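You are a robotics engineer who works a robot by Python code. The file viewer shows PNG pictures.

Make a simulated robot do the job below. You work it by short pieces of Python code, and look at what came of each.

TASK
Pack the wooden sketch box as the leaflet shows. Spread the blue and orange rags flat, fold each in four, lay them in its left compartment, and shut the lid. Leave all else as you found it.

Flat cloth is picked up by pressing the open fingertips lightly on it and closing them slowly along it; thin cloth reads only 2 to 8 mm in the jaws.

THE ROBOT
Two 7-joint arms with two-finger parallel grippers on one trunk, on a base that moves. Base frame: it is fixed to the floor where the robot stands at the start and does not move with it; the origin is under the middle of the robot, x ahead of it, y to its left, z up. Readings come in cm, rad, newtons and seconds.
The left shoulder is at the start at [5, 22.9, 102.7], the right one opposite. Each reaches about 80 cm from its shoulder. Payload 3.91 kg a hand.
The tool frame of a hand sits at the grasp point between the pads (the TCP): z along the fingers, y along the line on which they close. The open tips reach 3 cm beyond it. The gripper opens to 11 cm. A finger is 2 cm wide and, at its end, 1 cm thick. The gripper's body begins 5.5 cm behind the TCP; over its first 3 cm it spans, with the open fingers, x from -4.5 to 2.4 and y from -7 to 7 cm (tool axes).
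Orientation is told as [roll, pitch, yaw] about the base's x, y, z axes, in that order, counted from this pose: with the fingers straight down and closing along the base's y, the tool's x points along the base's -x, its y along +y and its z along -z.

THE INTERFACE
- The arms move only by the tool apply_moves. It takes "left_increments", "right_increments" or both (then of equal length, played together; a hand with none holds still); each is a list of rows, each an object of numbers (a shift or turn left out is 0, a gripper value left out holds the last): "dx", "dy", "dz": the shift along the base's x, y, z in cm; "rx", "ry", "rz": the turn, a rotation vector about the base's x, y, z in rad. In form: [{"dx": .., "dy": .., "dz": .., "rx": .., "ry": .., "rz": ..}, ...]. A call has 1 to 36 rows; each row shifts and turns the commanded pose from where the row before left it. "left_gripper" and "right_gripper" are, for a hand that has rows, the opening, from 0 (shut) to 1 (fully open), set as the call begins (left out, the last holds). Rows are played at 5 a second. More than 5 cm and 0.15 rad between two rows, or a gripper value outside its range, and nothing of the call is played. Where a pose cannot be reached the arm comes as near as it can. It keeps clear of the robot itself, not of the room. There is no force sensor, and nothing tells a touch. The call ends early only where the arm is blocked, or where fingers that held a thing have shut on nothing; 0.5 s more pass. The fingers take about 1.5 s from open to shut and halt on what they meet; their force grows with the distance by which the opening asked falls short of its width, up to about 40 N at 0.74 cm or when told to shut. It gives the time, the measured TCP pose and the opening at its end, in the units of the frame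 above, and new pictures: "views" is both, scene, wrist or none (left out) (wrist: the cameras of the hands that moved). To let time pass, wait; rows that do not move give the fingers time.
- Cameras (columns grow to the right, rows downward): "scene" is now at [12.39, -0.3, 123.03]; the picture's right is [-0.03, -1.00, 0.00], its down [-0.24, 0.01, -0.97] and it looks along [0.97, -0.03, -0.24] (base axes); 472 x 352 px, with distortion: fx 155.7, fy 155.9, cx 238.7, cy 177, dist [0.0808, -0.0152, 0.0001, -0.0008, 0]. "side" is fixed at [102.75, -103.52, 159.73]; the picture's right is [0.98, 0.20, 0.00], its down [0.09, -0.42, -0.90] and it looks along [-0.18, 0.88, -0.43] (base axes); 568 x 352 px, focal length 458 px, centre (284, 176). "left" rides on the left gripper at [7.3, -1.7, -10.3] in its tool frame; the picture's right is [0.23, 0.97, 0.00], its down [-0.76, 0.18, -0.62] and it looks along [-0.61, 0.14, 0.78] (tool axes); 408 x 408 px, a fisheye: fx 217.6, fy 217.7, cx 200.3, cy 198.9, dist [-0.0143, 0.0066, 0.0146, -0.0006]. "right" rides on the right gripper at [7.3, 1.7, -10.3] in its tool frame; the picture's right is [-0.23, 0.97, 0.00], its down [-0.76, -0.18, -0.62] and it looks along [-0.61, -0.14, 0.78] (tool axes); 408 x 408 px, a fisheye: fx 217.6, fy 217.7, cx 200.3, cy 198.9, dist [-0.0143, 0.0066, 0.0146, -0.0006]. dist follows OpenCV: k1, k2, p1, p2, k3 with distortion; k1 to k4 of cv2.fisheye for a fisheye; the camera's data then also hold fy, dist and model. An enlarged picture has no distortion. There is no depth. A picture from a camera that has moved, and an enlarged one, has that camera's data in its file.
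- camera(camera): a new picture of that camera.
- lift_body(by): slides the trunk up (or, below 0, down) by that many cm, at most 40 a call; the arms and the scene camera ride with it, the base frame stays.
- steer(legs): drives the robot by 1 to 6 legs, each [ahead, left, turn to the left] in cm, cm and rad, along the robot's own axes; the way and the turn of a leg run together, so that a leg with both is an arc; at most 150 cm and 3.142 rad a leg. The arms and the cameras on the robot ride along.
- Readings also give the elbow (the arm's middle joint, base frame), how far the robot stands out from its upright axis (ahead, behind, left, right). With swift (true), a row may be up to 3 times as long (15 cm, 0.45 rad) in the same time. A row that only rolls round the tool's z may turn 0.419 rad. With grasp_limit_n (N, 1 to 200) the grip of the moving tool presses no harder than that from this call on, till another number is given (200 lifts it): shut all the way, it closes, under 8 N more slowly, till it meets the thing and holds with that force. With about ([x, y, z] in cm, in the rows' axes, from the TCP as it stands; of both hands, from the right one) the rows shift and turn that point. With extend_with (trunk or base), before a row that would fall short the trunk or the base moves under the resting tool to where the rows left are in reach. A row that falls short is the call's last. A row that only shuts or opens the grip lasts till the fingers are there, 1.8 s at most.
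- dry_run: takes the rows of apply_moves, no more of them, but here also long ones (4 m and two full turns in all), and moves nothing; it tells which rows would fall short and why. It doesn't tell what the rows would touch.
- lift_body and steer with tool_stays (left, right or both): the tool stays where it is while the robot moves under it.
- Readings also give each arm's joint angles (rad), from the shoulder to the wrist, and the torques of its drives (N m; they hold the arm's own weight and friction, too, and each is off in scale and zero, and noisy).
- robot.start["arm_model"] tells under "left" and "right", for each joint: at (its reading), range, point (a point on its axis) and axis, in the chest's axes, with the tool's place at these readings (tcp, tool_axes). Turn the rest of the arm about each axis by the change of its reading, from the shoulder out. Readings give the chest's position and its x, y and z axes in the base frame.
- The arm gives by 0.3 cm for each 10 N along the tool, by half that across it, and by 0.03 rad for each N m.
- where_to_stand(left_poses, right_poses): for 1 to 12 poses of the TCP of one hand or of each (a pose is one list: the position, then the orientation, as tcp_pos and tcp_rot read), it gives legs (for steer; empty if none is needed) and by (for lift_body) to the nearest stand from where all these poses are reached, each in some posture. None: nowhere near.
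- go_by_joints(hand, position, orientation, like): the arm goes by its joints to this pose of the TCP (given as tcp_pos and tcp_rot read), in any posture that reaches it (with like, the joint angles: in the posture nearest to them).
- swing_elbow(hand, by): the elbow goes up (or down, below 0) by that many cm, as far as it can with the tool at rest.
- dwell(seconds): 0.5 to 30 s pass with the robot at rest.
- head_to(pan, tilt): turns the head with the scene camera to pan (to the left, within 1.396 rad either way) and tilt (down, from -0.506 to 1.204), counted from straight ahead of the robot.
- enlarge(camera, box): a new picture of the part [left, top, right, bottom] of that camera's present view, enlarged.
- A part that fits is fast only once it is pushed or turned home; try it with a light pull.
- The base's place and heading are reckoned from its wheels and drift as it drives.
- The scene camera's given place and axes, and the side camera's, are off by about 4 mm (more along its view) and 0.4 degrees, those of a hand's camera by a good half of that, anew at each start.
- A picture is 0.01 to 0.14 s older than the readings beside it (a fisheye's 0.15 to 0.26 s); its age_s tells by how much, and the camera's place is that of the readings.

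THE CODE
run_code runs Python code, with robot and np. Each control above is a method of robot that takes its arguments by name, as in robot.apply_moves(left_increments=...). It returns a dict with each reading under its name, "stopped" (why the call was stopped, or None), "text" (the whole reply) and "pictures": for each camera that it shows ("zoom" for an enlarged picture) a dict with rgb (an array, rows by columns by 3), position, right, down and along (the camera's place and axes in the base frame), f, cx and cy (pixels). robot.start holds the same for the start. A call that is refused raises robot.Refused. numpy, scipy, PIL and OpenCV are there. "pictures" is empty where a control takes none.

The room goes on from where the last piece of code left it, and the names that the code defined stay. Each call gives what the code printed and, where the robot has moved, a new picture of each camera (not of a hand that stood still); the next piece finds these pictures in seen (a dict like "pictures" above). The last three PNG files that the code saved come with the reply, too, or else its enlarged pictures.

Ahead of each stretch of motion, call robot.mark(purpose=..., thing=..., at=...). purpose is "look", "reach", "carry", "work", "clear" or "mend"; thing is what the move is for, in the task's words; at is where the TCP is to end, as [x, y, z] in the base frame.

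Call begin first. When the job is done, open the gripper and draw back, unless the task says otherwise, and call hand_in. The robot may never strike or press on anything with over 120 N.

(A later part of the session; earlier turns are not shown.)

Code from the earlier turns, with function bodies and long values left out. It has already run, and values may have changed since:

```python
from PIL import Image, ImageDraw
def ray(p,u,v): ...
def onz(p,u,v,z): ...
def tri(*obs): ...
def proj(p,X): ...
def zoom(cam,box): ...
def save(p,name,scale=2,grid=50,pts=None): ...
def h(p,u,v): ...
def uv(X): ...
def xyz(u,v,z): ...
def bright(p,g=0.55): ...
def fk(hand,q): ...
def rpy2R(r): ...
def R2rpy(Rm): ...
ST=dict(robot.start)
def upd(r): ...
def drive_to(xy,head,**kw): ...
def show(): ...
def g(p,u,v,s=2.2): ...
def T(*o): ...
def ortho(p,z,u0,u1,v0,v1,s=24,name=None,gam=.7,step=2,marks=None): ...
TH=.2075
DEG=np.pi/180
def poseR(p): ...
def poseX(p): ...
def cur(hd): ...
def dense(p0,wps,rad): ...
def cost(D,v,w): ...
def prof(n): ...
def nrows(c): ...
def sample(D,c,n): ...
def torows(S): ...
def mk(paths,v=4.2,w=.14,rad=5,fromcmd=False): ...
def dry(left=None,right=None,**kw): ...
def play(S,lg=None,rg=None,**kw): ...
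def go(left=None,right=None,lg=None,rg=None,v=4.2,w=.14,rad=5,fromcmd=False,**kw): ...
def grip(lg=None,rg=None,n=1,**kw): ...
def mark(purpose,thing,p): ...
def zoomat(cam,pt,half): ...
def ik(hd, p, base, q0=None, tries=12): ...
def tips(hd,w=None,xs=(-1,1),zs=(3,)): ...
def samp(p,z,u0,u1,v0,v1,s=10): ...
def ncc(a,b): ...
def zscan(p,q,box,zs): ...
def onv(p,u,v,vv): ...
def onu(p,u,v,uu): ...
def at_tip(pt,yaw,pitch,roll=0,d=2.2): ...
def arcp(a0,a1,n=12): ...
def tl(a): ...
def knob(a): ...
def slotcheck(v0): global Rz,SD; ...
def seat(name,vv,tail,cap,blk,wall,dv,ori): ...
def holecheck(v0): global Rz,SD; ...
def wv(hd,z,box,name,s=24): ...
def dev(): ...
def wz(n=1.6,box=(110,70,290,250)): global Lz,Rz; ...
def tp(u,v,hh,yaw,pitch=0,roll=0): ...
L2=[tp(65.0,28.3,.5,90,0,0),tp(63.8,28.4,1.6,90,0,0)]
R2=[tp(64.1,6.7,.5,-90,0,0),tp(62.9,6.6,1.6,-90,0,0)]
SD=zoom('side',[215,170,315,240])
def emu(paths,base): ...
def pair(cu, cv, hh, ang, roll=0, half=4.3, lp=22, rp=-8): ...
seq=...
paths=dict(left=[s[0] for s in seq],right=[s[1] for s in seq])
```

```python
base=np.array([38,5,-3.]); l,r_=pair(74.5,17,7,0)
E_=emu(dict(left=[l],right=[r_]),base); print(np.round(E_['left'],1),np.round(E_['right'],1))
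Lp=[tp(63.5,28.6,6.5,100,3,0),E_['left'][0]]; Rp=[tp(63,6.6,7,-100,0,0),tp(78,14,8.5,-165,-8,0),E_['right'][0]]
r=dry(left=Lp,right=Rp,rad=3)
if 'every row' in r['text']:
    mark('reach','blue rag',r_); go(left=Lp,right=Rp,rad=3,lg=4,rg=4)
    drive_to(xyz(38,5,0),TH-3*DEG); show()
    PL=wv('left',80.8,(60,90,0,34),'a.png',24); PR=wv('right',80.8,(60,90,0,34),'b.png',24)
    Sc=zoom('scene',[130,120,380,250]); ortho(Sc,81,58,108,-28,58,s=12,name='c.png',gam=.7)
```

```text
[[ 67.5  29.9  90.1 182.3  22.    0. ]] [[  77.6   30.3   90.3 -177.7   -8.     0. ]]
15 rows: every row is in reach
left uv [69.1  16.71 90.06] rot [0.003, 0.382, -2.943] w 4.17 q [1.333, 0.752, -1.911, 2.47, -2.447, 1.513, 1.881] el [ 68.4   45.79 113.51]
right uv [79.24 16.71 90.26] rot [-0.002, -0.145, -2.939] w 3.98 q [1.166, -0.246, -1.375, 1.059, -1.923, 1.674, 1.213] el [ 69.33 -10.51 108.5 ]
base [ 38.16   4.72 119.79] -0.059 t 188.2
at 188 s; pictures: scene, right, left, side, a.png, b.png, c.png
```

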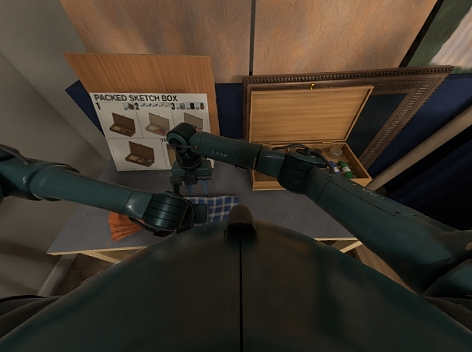

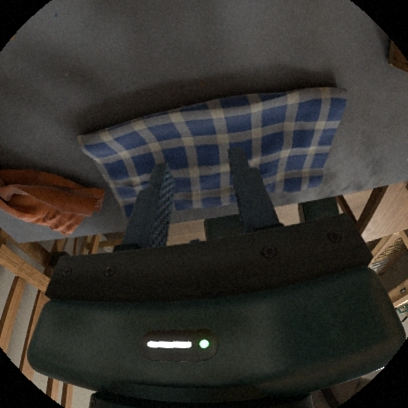

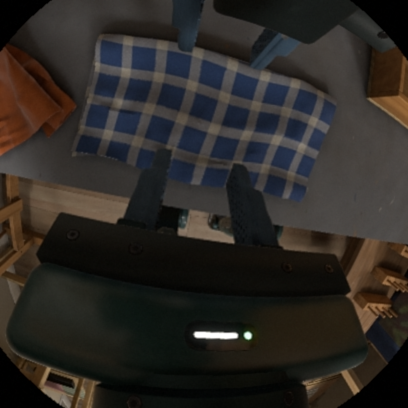

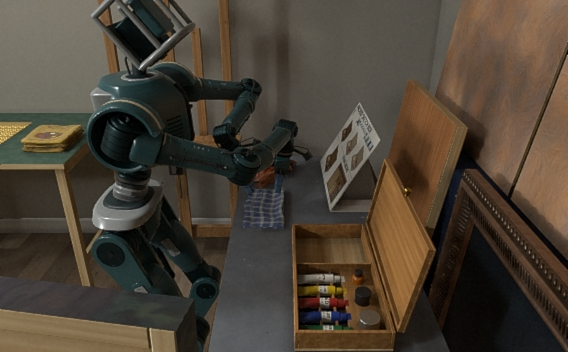

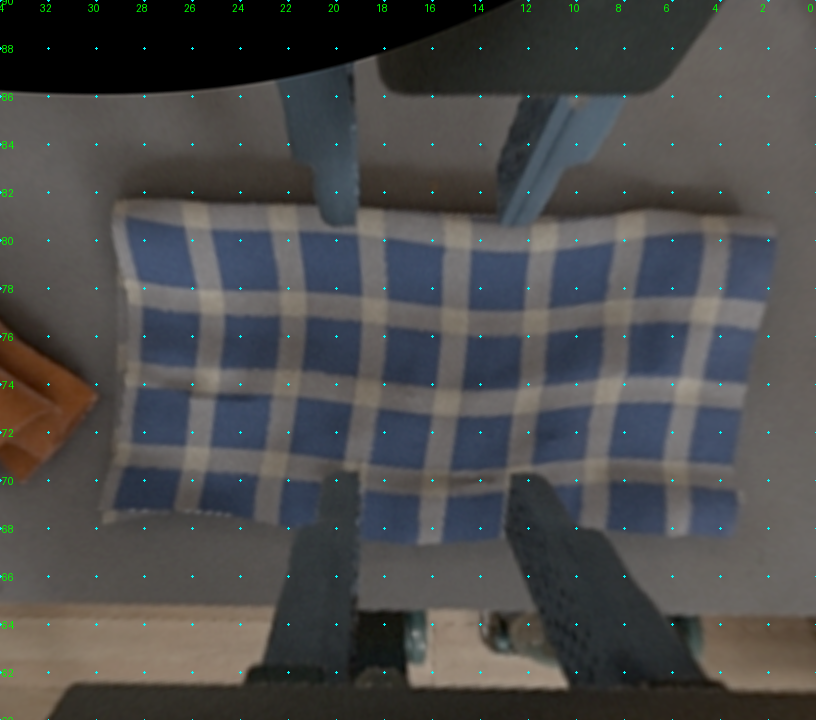

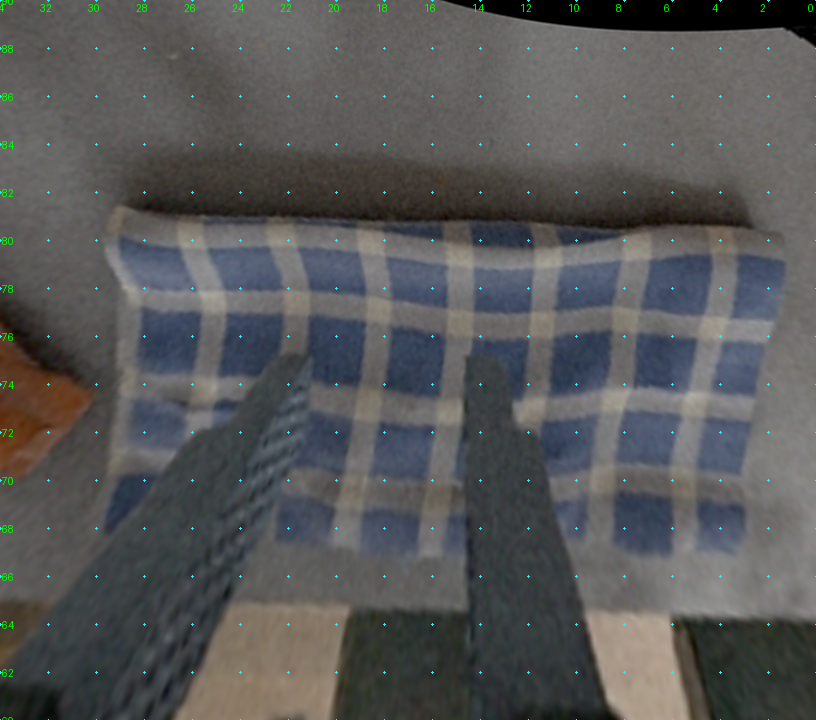

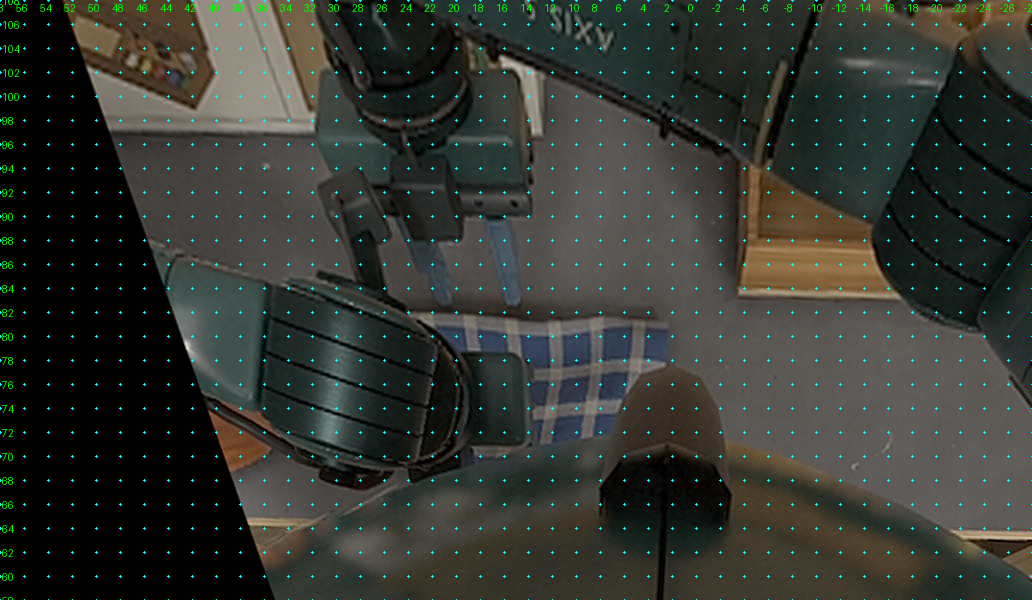

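```python
A0=-5.8; CU,CV=75.1,15.85
def pair2(cu,cv,hl,hr,ang,roll=0,half=4.1):
    return pair(cu,cv,hl,ang,roll,half)[0],pair(cu,cv,hr,ang,roll,half)[1]
l0,r0=pair2(CU,CV,2,2,A0); l1,r1=pair2(CU,CV,.05,-.1,A0)
r=dry(left=[l0,l1],right=[r0,r1],v=1.6,rad=1)
if 'every row' in r['text']:
    dev(); go(left=[l0,l1],right=[r0,r1],v=1.6,rad=1); dev()
    wz()
```

```text
7 rows: every row is in reach
left [69.1, 16.71, 90.06, 179.49, 21.89, 0.17] cmd [67.48, 29.9, 90.08] w 4.17 tq [8.38, 0.19, 3.63, 2.2, -0.58, 0.14, 0.11]
right [79.24, 16.71, 90.26, -180.28, -8.31, -0.11] cmd [77.61, 30.31, 90.27] w 3.98 tq [12.43, -3.67, 4.54, 2.67, 0.06, -0.06, 0.0]
left [69.95, 16.44, 83.43, 174.39, 22.23, 0.11] cmd [69.9, 16.38, 83.13] w 3.9 tq [6.7, 0.43, 1.78, 1.82, 0.04, -0.35, 0.08]
right [79.62, 15.49, 83.42, -186.01, -7.79, -0.11] cmd [79.59, 15.39, 83.17] w 3.98 tq [10.52, -3.22, 3.15, 2.32, 0.01, -0.25, 0.03]
at 190 s; pictures: scene, right, left, side, a.png, b.png
```

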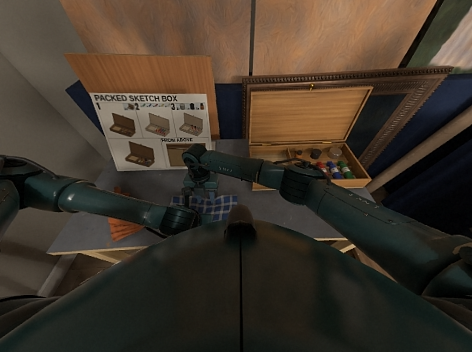

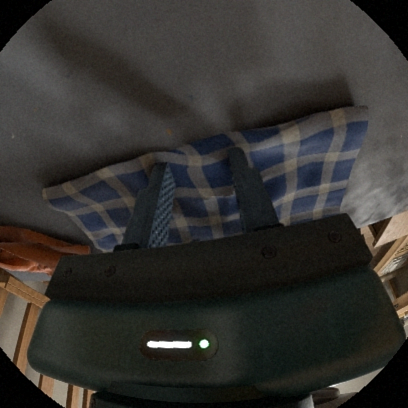

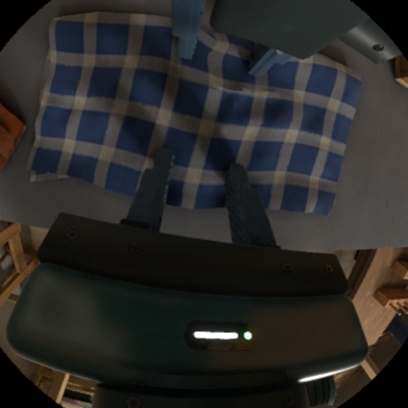

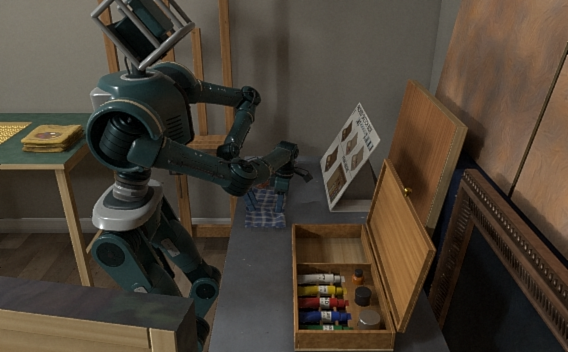

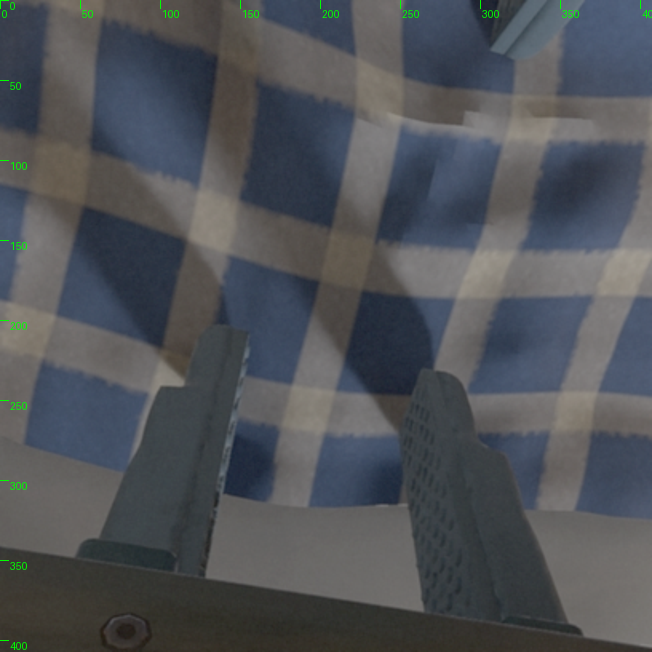

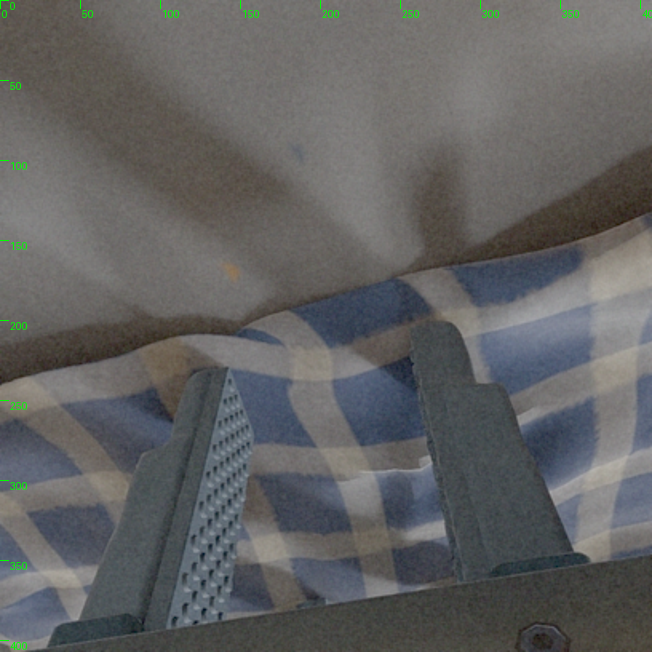

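```python
mark('work','blue rag',r1)
grip(lg=0,rg=0,grasp_limit_n=7); dev()
wz(1.8,(60,20,340,260))
SD=zoom('side',[225,170,315,240]); save(bright(SD,.6),'c.png',1.7)
```

```text
widths 1.07 0.23
left [69.95, 16.41, 83.45, 174.33, 22.29, 0.4] cmd [69.9, 16.38, 83.13] w 1.07 tq [5.47, 0.64, 0.95, 1.96, 0.4, -0.32, 0.1]
right [79.49, 15.57, 83.43, -185.72, -7.73, 0.23] cmd [79.59, 15.39, 83.17] w 0.23 tq [10.87, -2.85, 2.8, 1.09, -0.48, -0.36, -0.05]
at 193 s; pictures: scene, right, left, side, a.png, b.png, c.png
```

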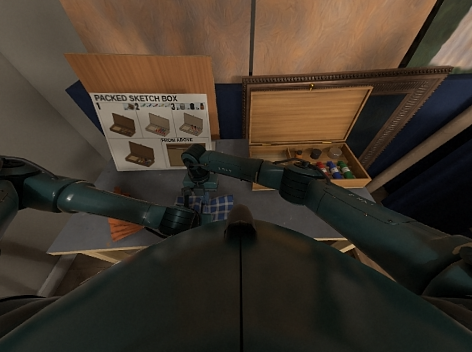

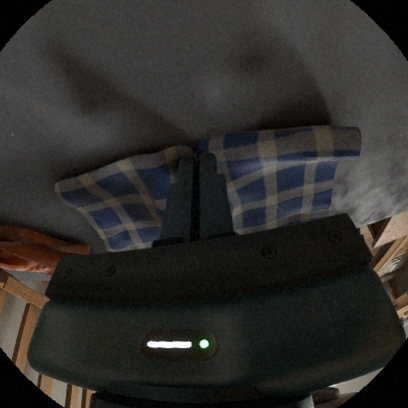

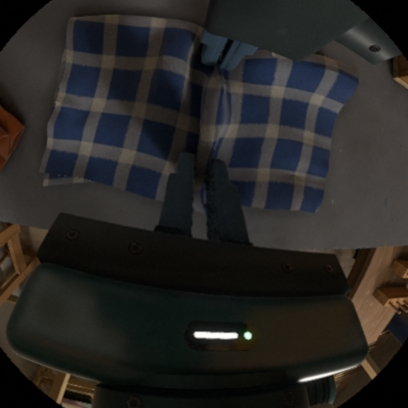

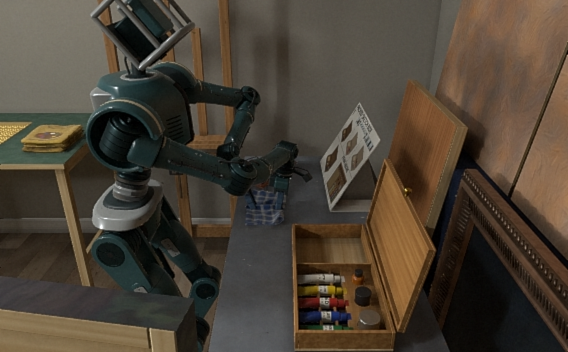

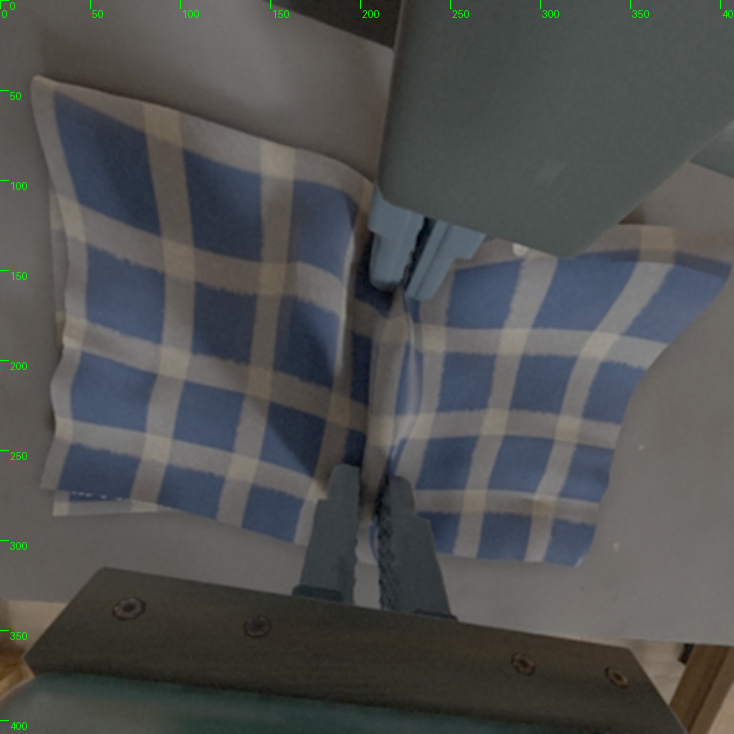

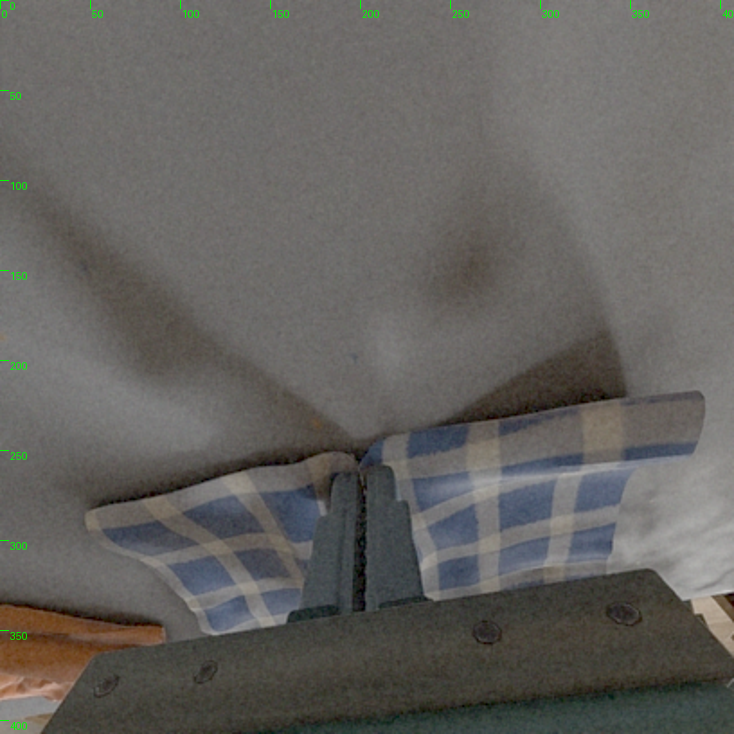

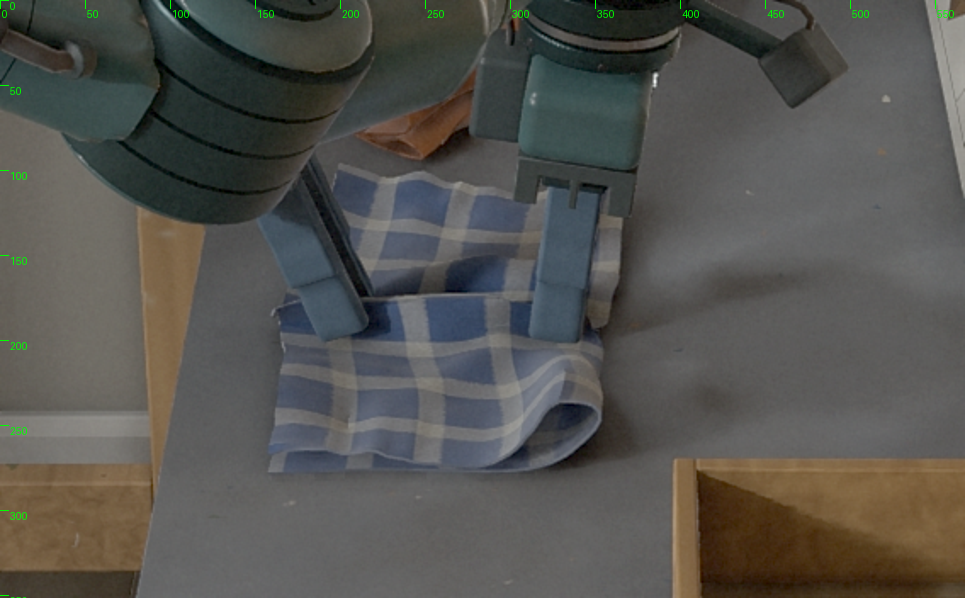

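```python
grip(lg=0,rg=0,grasp_limit_n=20)
s1=pair(CU+.3,CV,4,A0,0,4.1); s2=pair(CU+1.5,CV-.3,9,A0-2,0,4.1); s3=pair(79.5,14.5,16,-14,0,4.1)
Lp=[s[0] for s in (s1,s2,s3)]; Rp=[s[1] for s in (s1,s2,s3)]
r=dry(left=Lp,right=Rp,v=2,rad=2)
if 'every row' in r['text'] and ST['left_grip_width']<.8:
    mark('work','blue rag',Rp[-1]); go(left=Lp,right=Rp,v=2,rad=2); dev()
    wz(1.6,(40,10,360,270))
    SD=zoom('side',[220,130,340,240]); save(bright(SD,.6),'c.png',1.7)
```

```text
widths 0.9 0.23
10 rows: every row is in reach
at 194 s; pictures: scene, side
```

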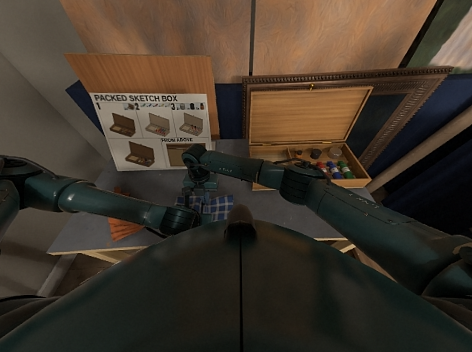

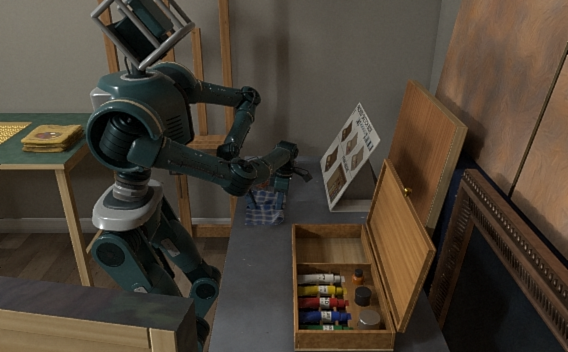

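```python
mark('work','blue rag',Rp[-1]); go(left=Lp,right=Rp,v=2,rad=2); dev()
wz(1.6,(40,10,360,270))
SD=zoom('side',[220,130,340,240]); save(bright(SD,.6),'c.png',1.7)
```

```text
left [74.35, 15.85, 98.79, 166.19, 21.89, 0.0] cmd [74.43, 15.76, 99.08] w 0.85 tq [8.78, -0.93, 4.44, 0.17, -0.59, -0.13, 0.1]
right [83.96, 13.34, 98.97, -194.27, -8.02, 0.11] cmd [83.88, 13.41, 99.27] w 0.23 tq [13.4, -1.33, 4.84, 1.7, -0.03, -0.05, 0.0]
at 197 s; pictures: scene, right, left, side, a.png, b.png, c.png
```

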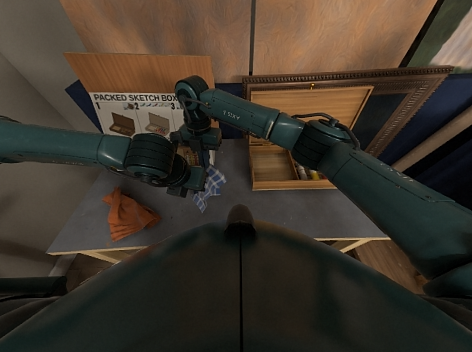

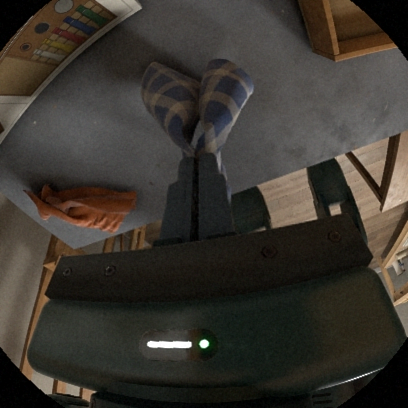

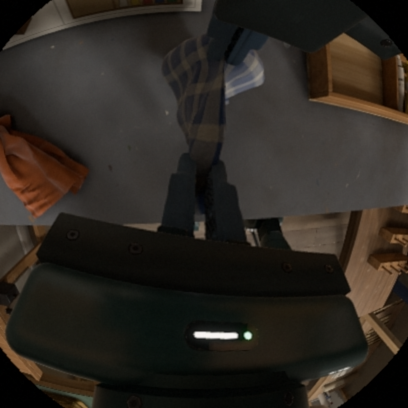

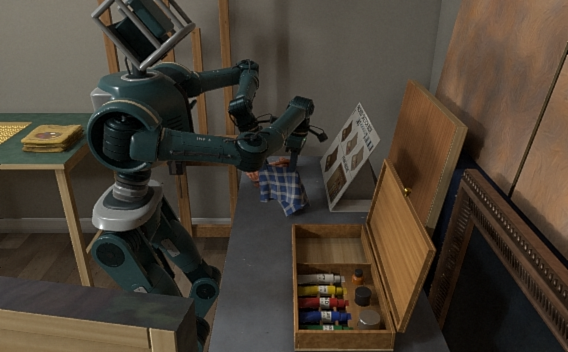

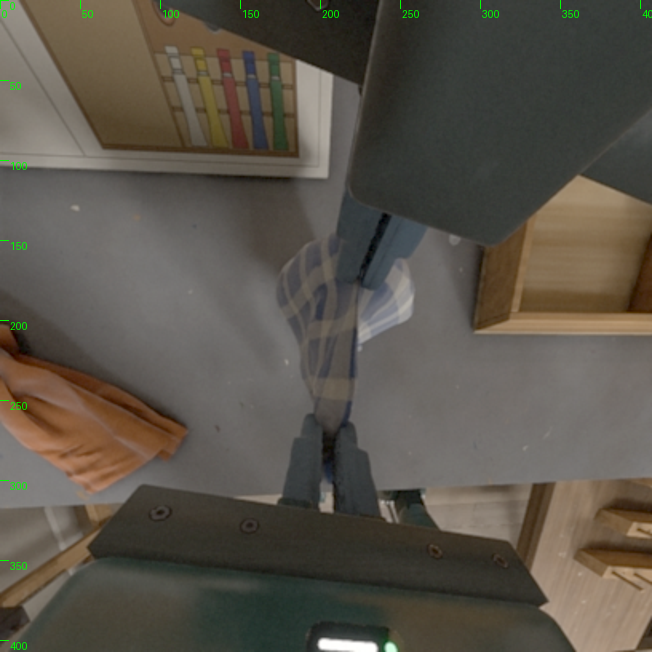

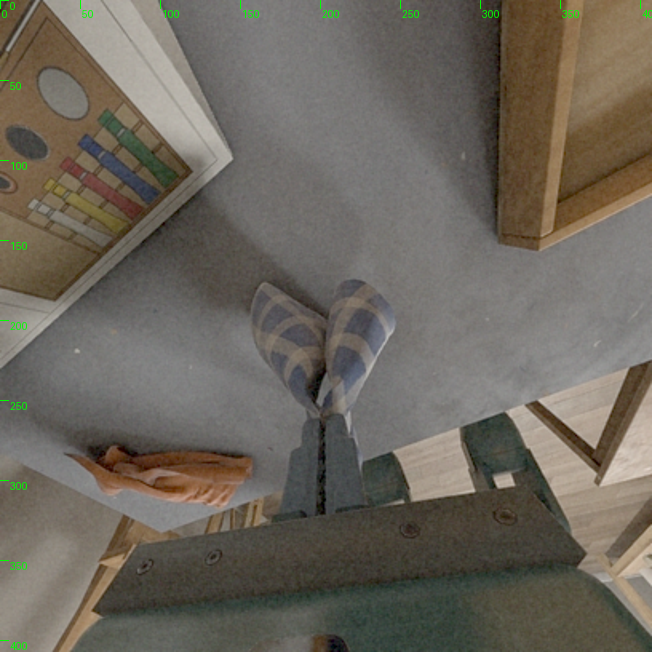

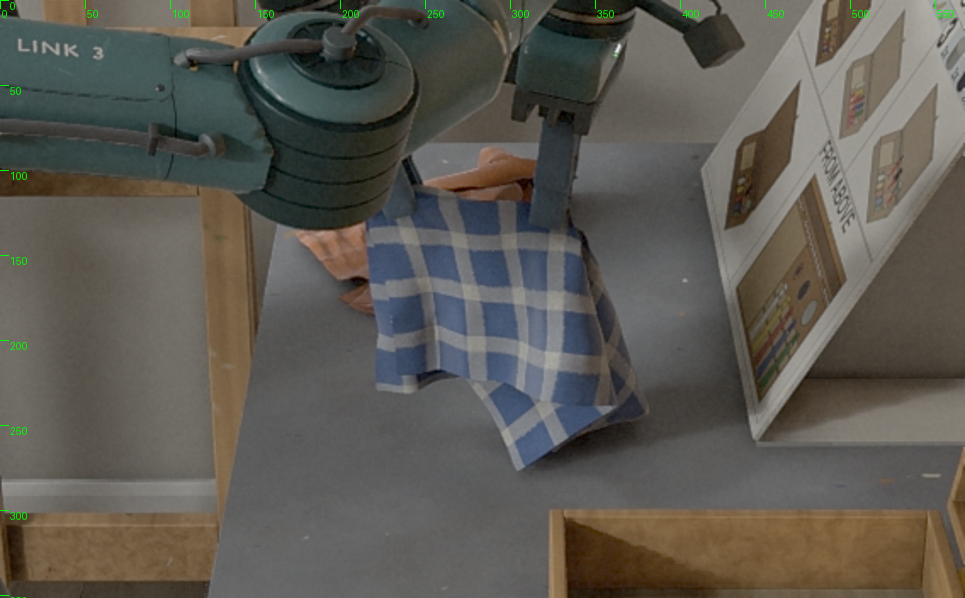

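```python
SD=zoom('side',[250,160,320,222]); save(bright(SD,.6),'c.png',1.7)
Sc=zoom('scene',[180,155,240,220]); save(bright(Sc,.6),'a.png',1.8)
Lz=zoom('left',[140,20,290,260]); Rz=zoom('right',[125,40,275,190])
im=np.hstack([bright(Lz,.5)['rgb'],bright(Rz,.5)['rgb']]); Image.fromarray(im).resize((1300,650),Image.BICUBIC).save('b.png')
```

```text
at 197 s; pictures: c.png, a.png, b.png
```

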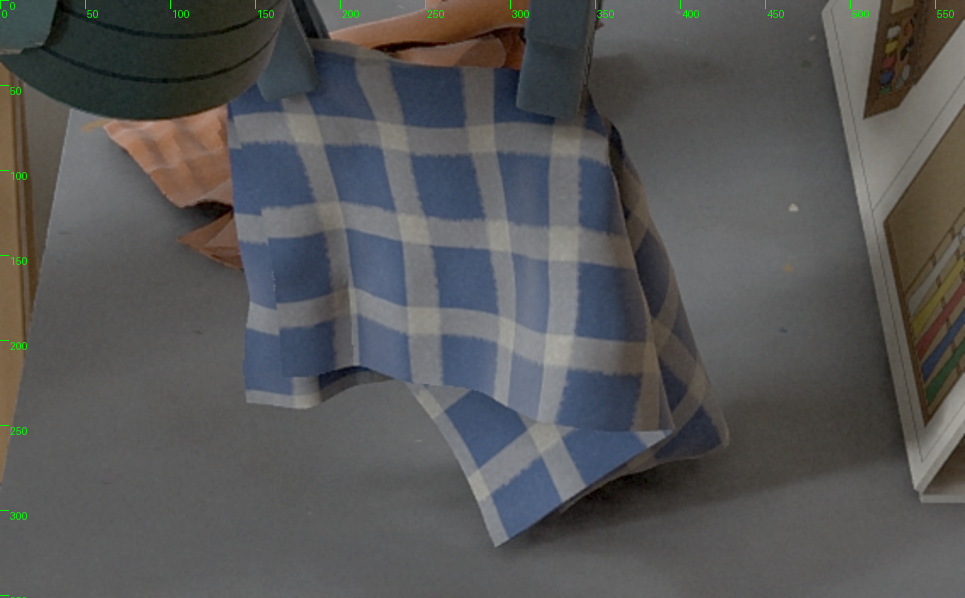

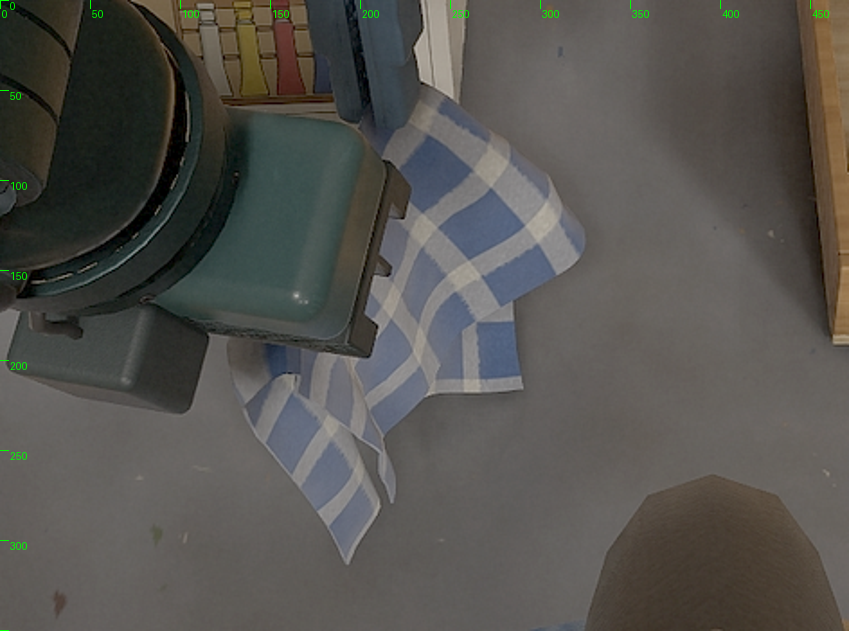

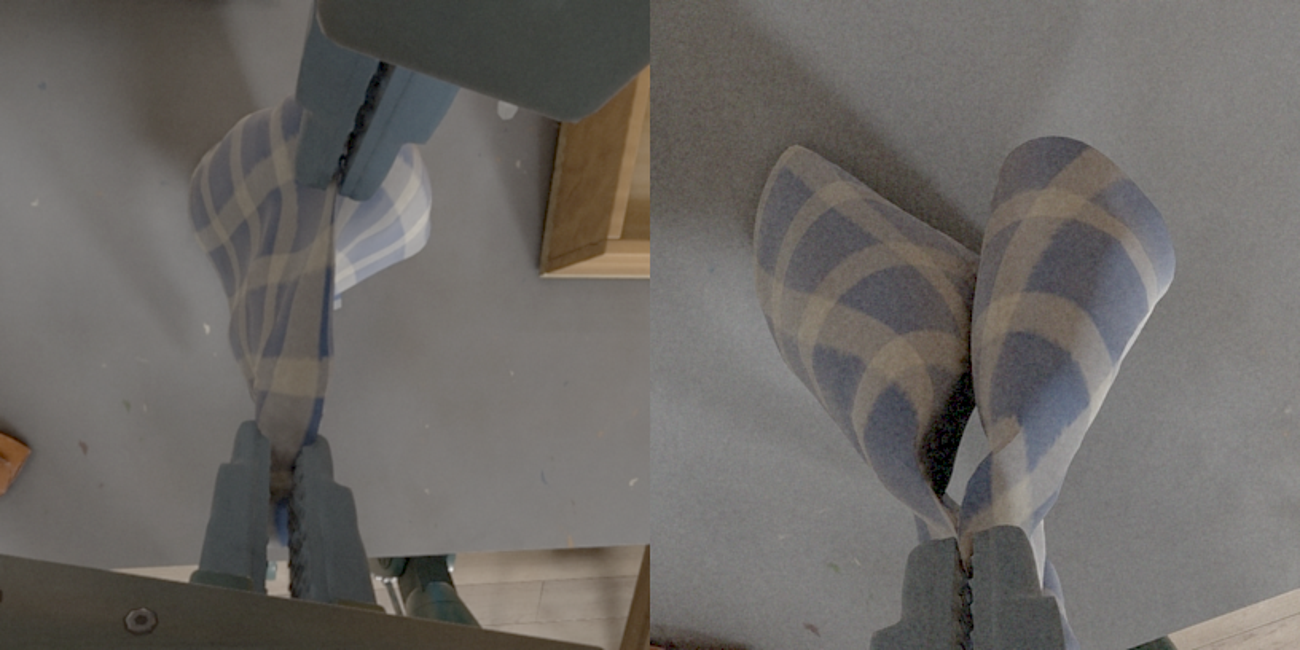

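```python
def pairt(cu,cv,hh,ang,tau,roll=0,half=4.1,lp=22,rp=-8,k=1.0):
    d=np.array([np.cos(ang*DEG),np.sin(ang*DEG)])*half*np.cos(tau*DEG); dz=half*np.sin(tau*DEG)
    return tp(cu-d[0],cv-d[1],hh-dz,180+ang,lp+tau,roll), tp(cu+d[0],cv+d[1],hh+dz,-180+ang,rp+k*tau,roll)
for ang,k in((-60,1),(-60,.7),(-75,.7)):
    seq=[pairt(81,11,19,-35,10,k=k),pairt(82,7,20.5,ang,32,k=k),pairt(82,6,21,ang,55,k=k)]
    Lp=[s[0] for s in seq]; Rp=[s[1] for s in seq]
    r=dry(left=Lp,right=Rp,v=2,w=.1,rad=2)
    if 'every row' in r['text']:
        mark('mend','blue rag',Rp[-1]); go(left=Lp,right=Rp,v=2,w=.1,rad=2); dev(); break
def views():
    global SD,Sc,Lz,Rz
    c=(cur('left')[:3]+cur('right')[:3])/2-[0,0,9]
    SD=zoomat('side',c,48); save(bright(SD,.6),'c.png',1.7)
    Sc=zoomat('scene',c,48); save(bright(Sc,.6),'a.png',1.8)
    Lz=zoom('left',[80,10,320,250]); Rz=zoom('right',[80,10,320,250])
    im=np.hstack([bright(Lz,.5)['rgb'],bright(Rz,.5)['rgb']]); Image.fromarray(im).resize((1300,650),Image.BICUBIC).save('b.png')
views()
```

```text
16 rows: every row is in reach
left [79.42, 10.6, 98.52, 119.2, 76.78, -0.63] cmd [79.36, 10.57, 98.62] w 0.88 tq [7.49, 2.94, 4.81, 3.61, -0.35, -0.77, 0.13]
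right [82.12, 5.97, 106.73, -239.99, 46.81, 0.23] cmd [82.08, 5.86, 106.7] w 0.2 tq [12.43, 3.9, 4.49, -2.63, -0.38, 0.65, -0.04]
at 201 s; pictures: scene, right, left, side, c.png, a.png, b.png
```

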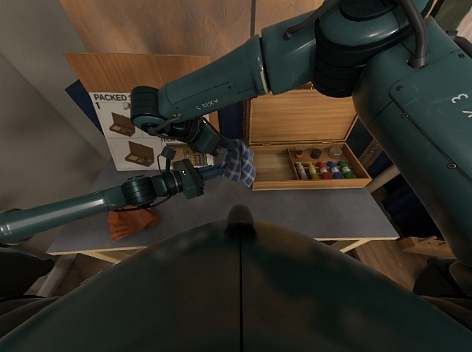

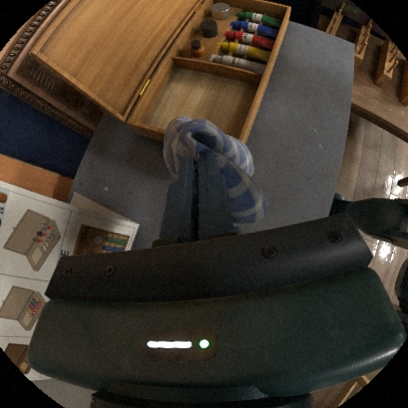

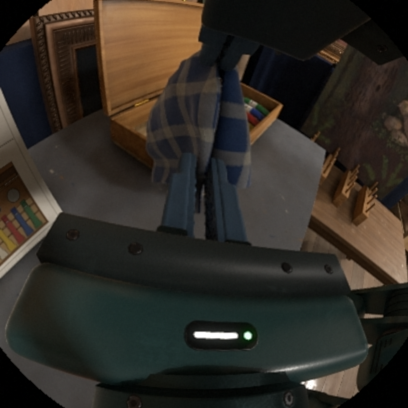

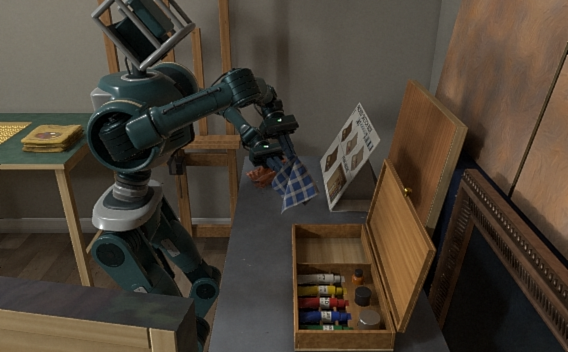

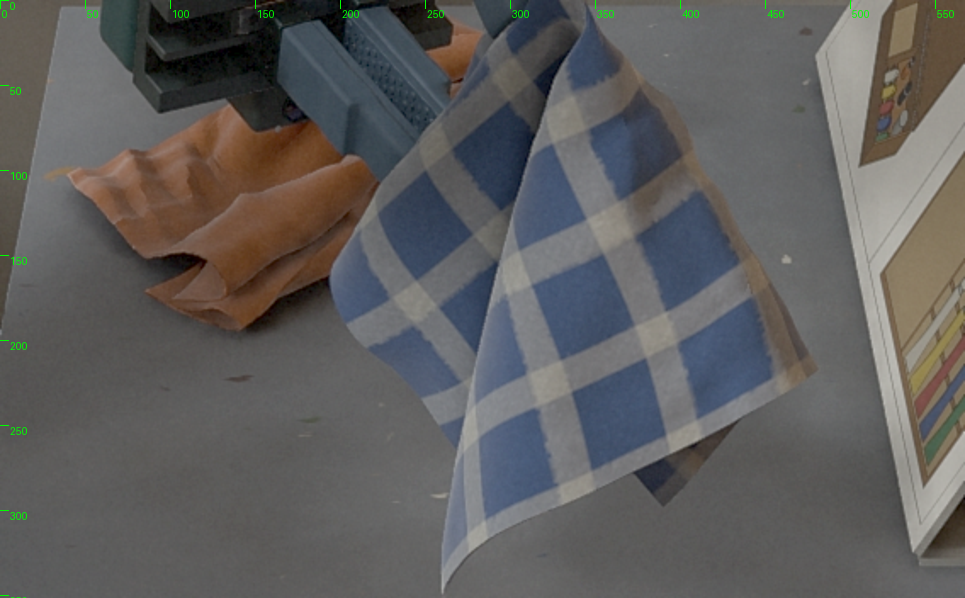

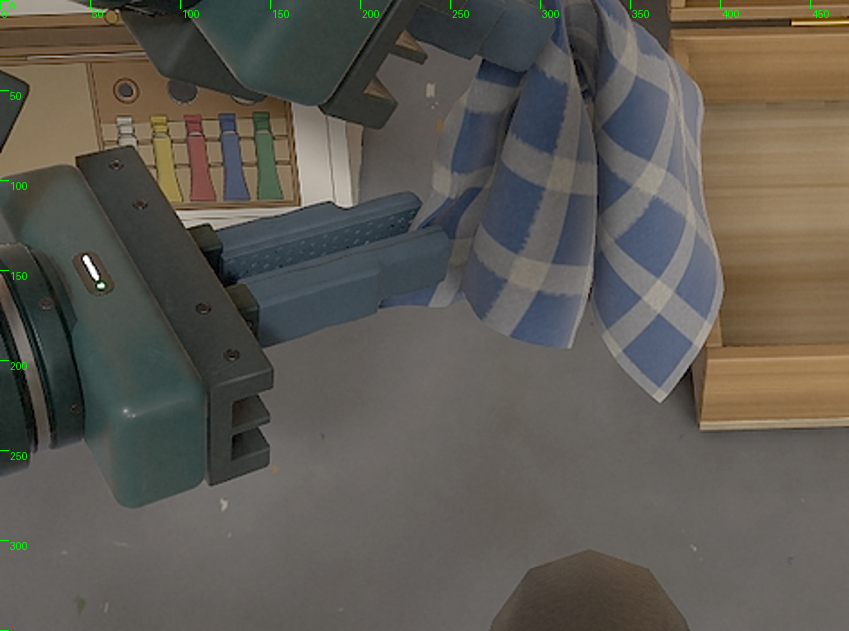

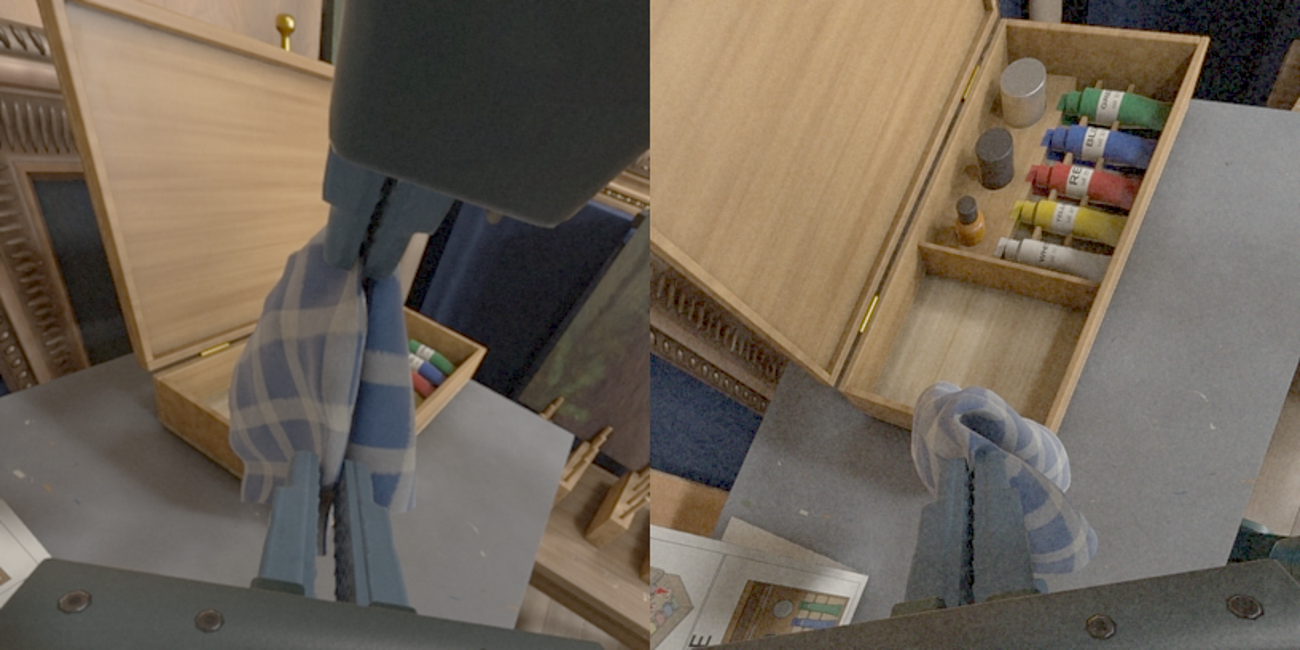

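```python
def byright(u,v,hh,ang,tau,**kw):
    d=np.array([np.cos(ang*DEG),np.sin(ang*DEG)])*4.1*np.cos(tau*DEG)
    return pairt(u-d[0],v-d[1],hh-4.1*np.sin(tau*DEG),ang,tau,**kw)
seq=[byright(89,9,24,-30,48,k=.8),byright(93,13,21,-8,42,k=.6),byright(89,13.5,15,-4,32,k=.5),byright(83.5,14,8.5,-2,15,k=.5),byright(78.5,14,2.2,0,0)]
Lp=[s[0] for s in seq]; Rp=[s[1] for s in seq]
r=dry(left=Lp,right=Rp,v=2.2,w=.11,rad=2)
if 'every row' in r['text']:
    mark('mend','blue rag',Rp[-1]); go(left=Lp,right=Rp,v=2.2,w=.11,rad=2); dev()
    SD=zoom('side',[225,160,335,240]); save(bright(SD,.6),'c.png',1.7)
    PL=wv('left',80.8,(62,98,-4,32),'a.png',22); PR=wv('right',80.8,(62,98,-4,32),'b.png',22)
```

```text
22 rows: left hand would fall short: row 8, 9, 10, 11, 12, 13, 14, 15, 16, 17, 18, 19, 20, 22 (row 8: the arm would meet the robot's body; short by 0.6 cm and 0.087 rad; another posture of the arm reaches the last pose; with extend_with the robot looks for a place from which the rows are in reach)
right hand would fall short: row 20, 21 (row 20: the arm would meet the other arm; short by 0.4 cm and 0.0 rad; the last pose is in reach with the trunk moved by -5.0 cm; with extend_with the robot looks for a place from which the rows are in reach)
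at 203 s; pictures: scene, side
```

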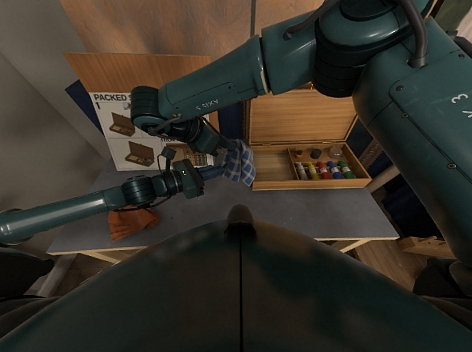

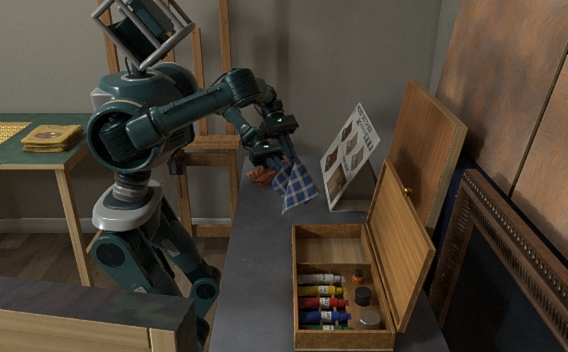

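```python
for t1,t2,t3 in((28,15,8),(22,8,4),(15,0,0)):
    seq=[byright(88,8,23,-45,t1+5),byright(93,13,20.5,-15,t2),byright(89,13.5,15,-8,t3),byright(83.5,14,8.5,-5,t3/2),byright(78.8,14,2.2,-5,0)]
    Lp=[s[0] for s in seq]; Rp=[s[1] for s in seq]
    r=dry(left=Lp,right=Rp,v=2.2,w=.11,rad=2)
    if 'every row' in r['text']:
        mark('mend','blue rag',Rp[-1]); go(left=Lp,right=Rp,v=2.2,w=.11,rad=2); dev()
        SD=zoom('side',[225,160,335,240]); save(bright(SD,.6),'c.png',1.7)
        PL=wv('left',80.8,(62,98,-4,32),'a.png',22); PR=wv('right',80.8,(62,98,-4,32),'b.png',22); break
```

```text
22 rows: every row is in reach
left [69.5, 14.83, 85.29, 175.14, 22.0, -0.11] cmd [69.51, 14.81, 85.28] w 0.85 tq [7.7, 0.61, 3.71, 3.6, -0.48, -0.11, 0.03]
right [79.13, 13.97, 85.37, -185.21, -7.91, 0.0] cmd [79.22, 13.96, 85.47] w 0.23 tq [13.1, -1.95, 5.08, -0.05, -0.08, -0.03, 0.0]
at 208 s; pictures: scene, right, left, side, c.png, a.png, b.png
```

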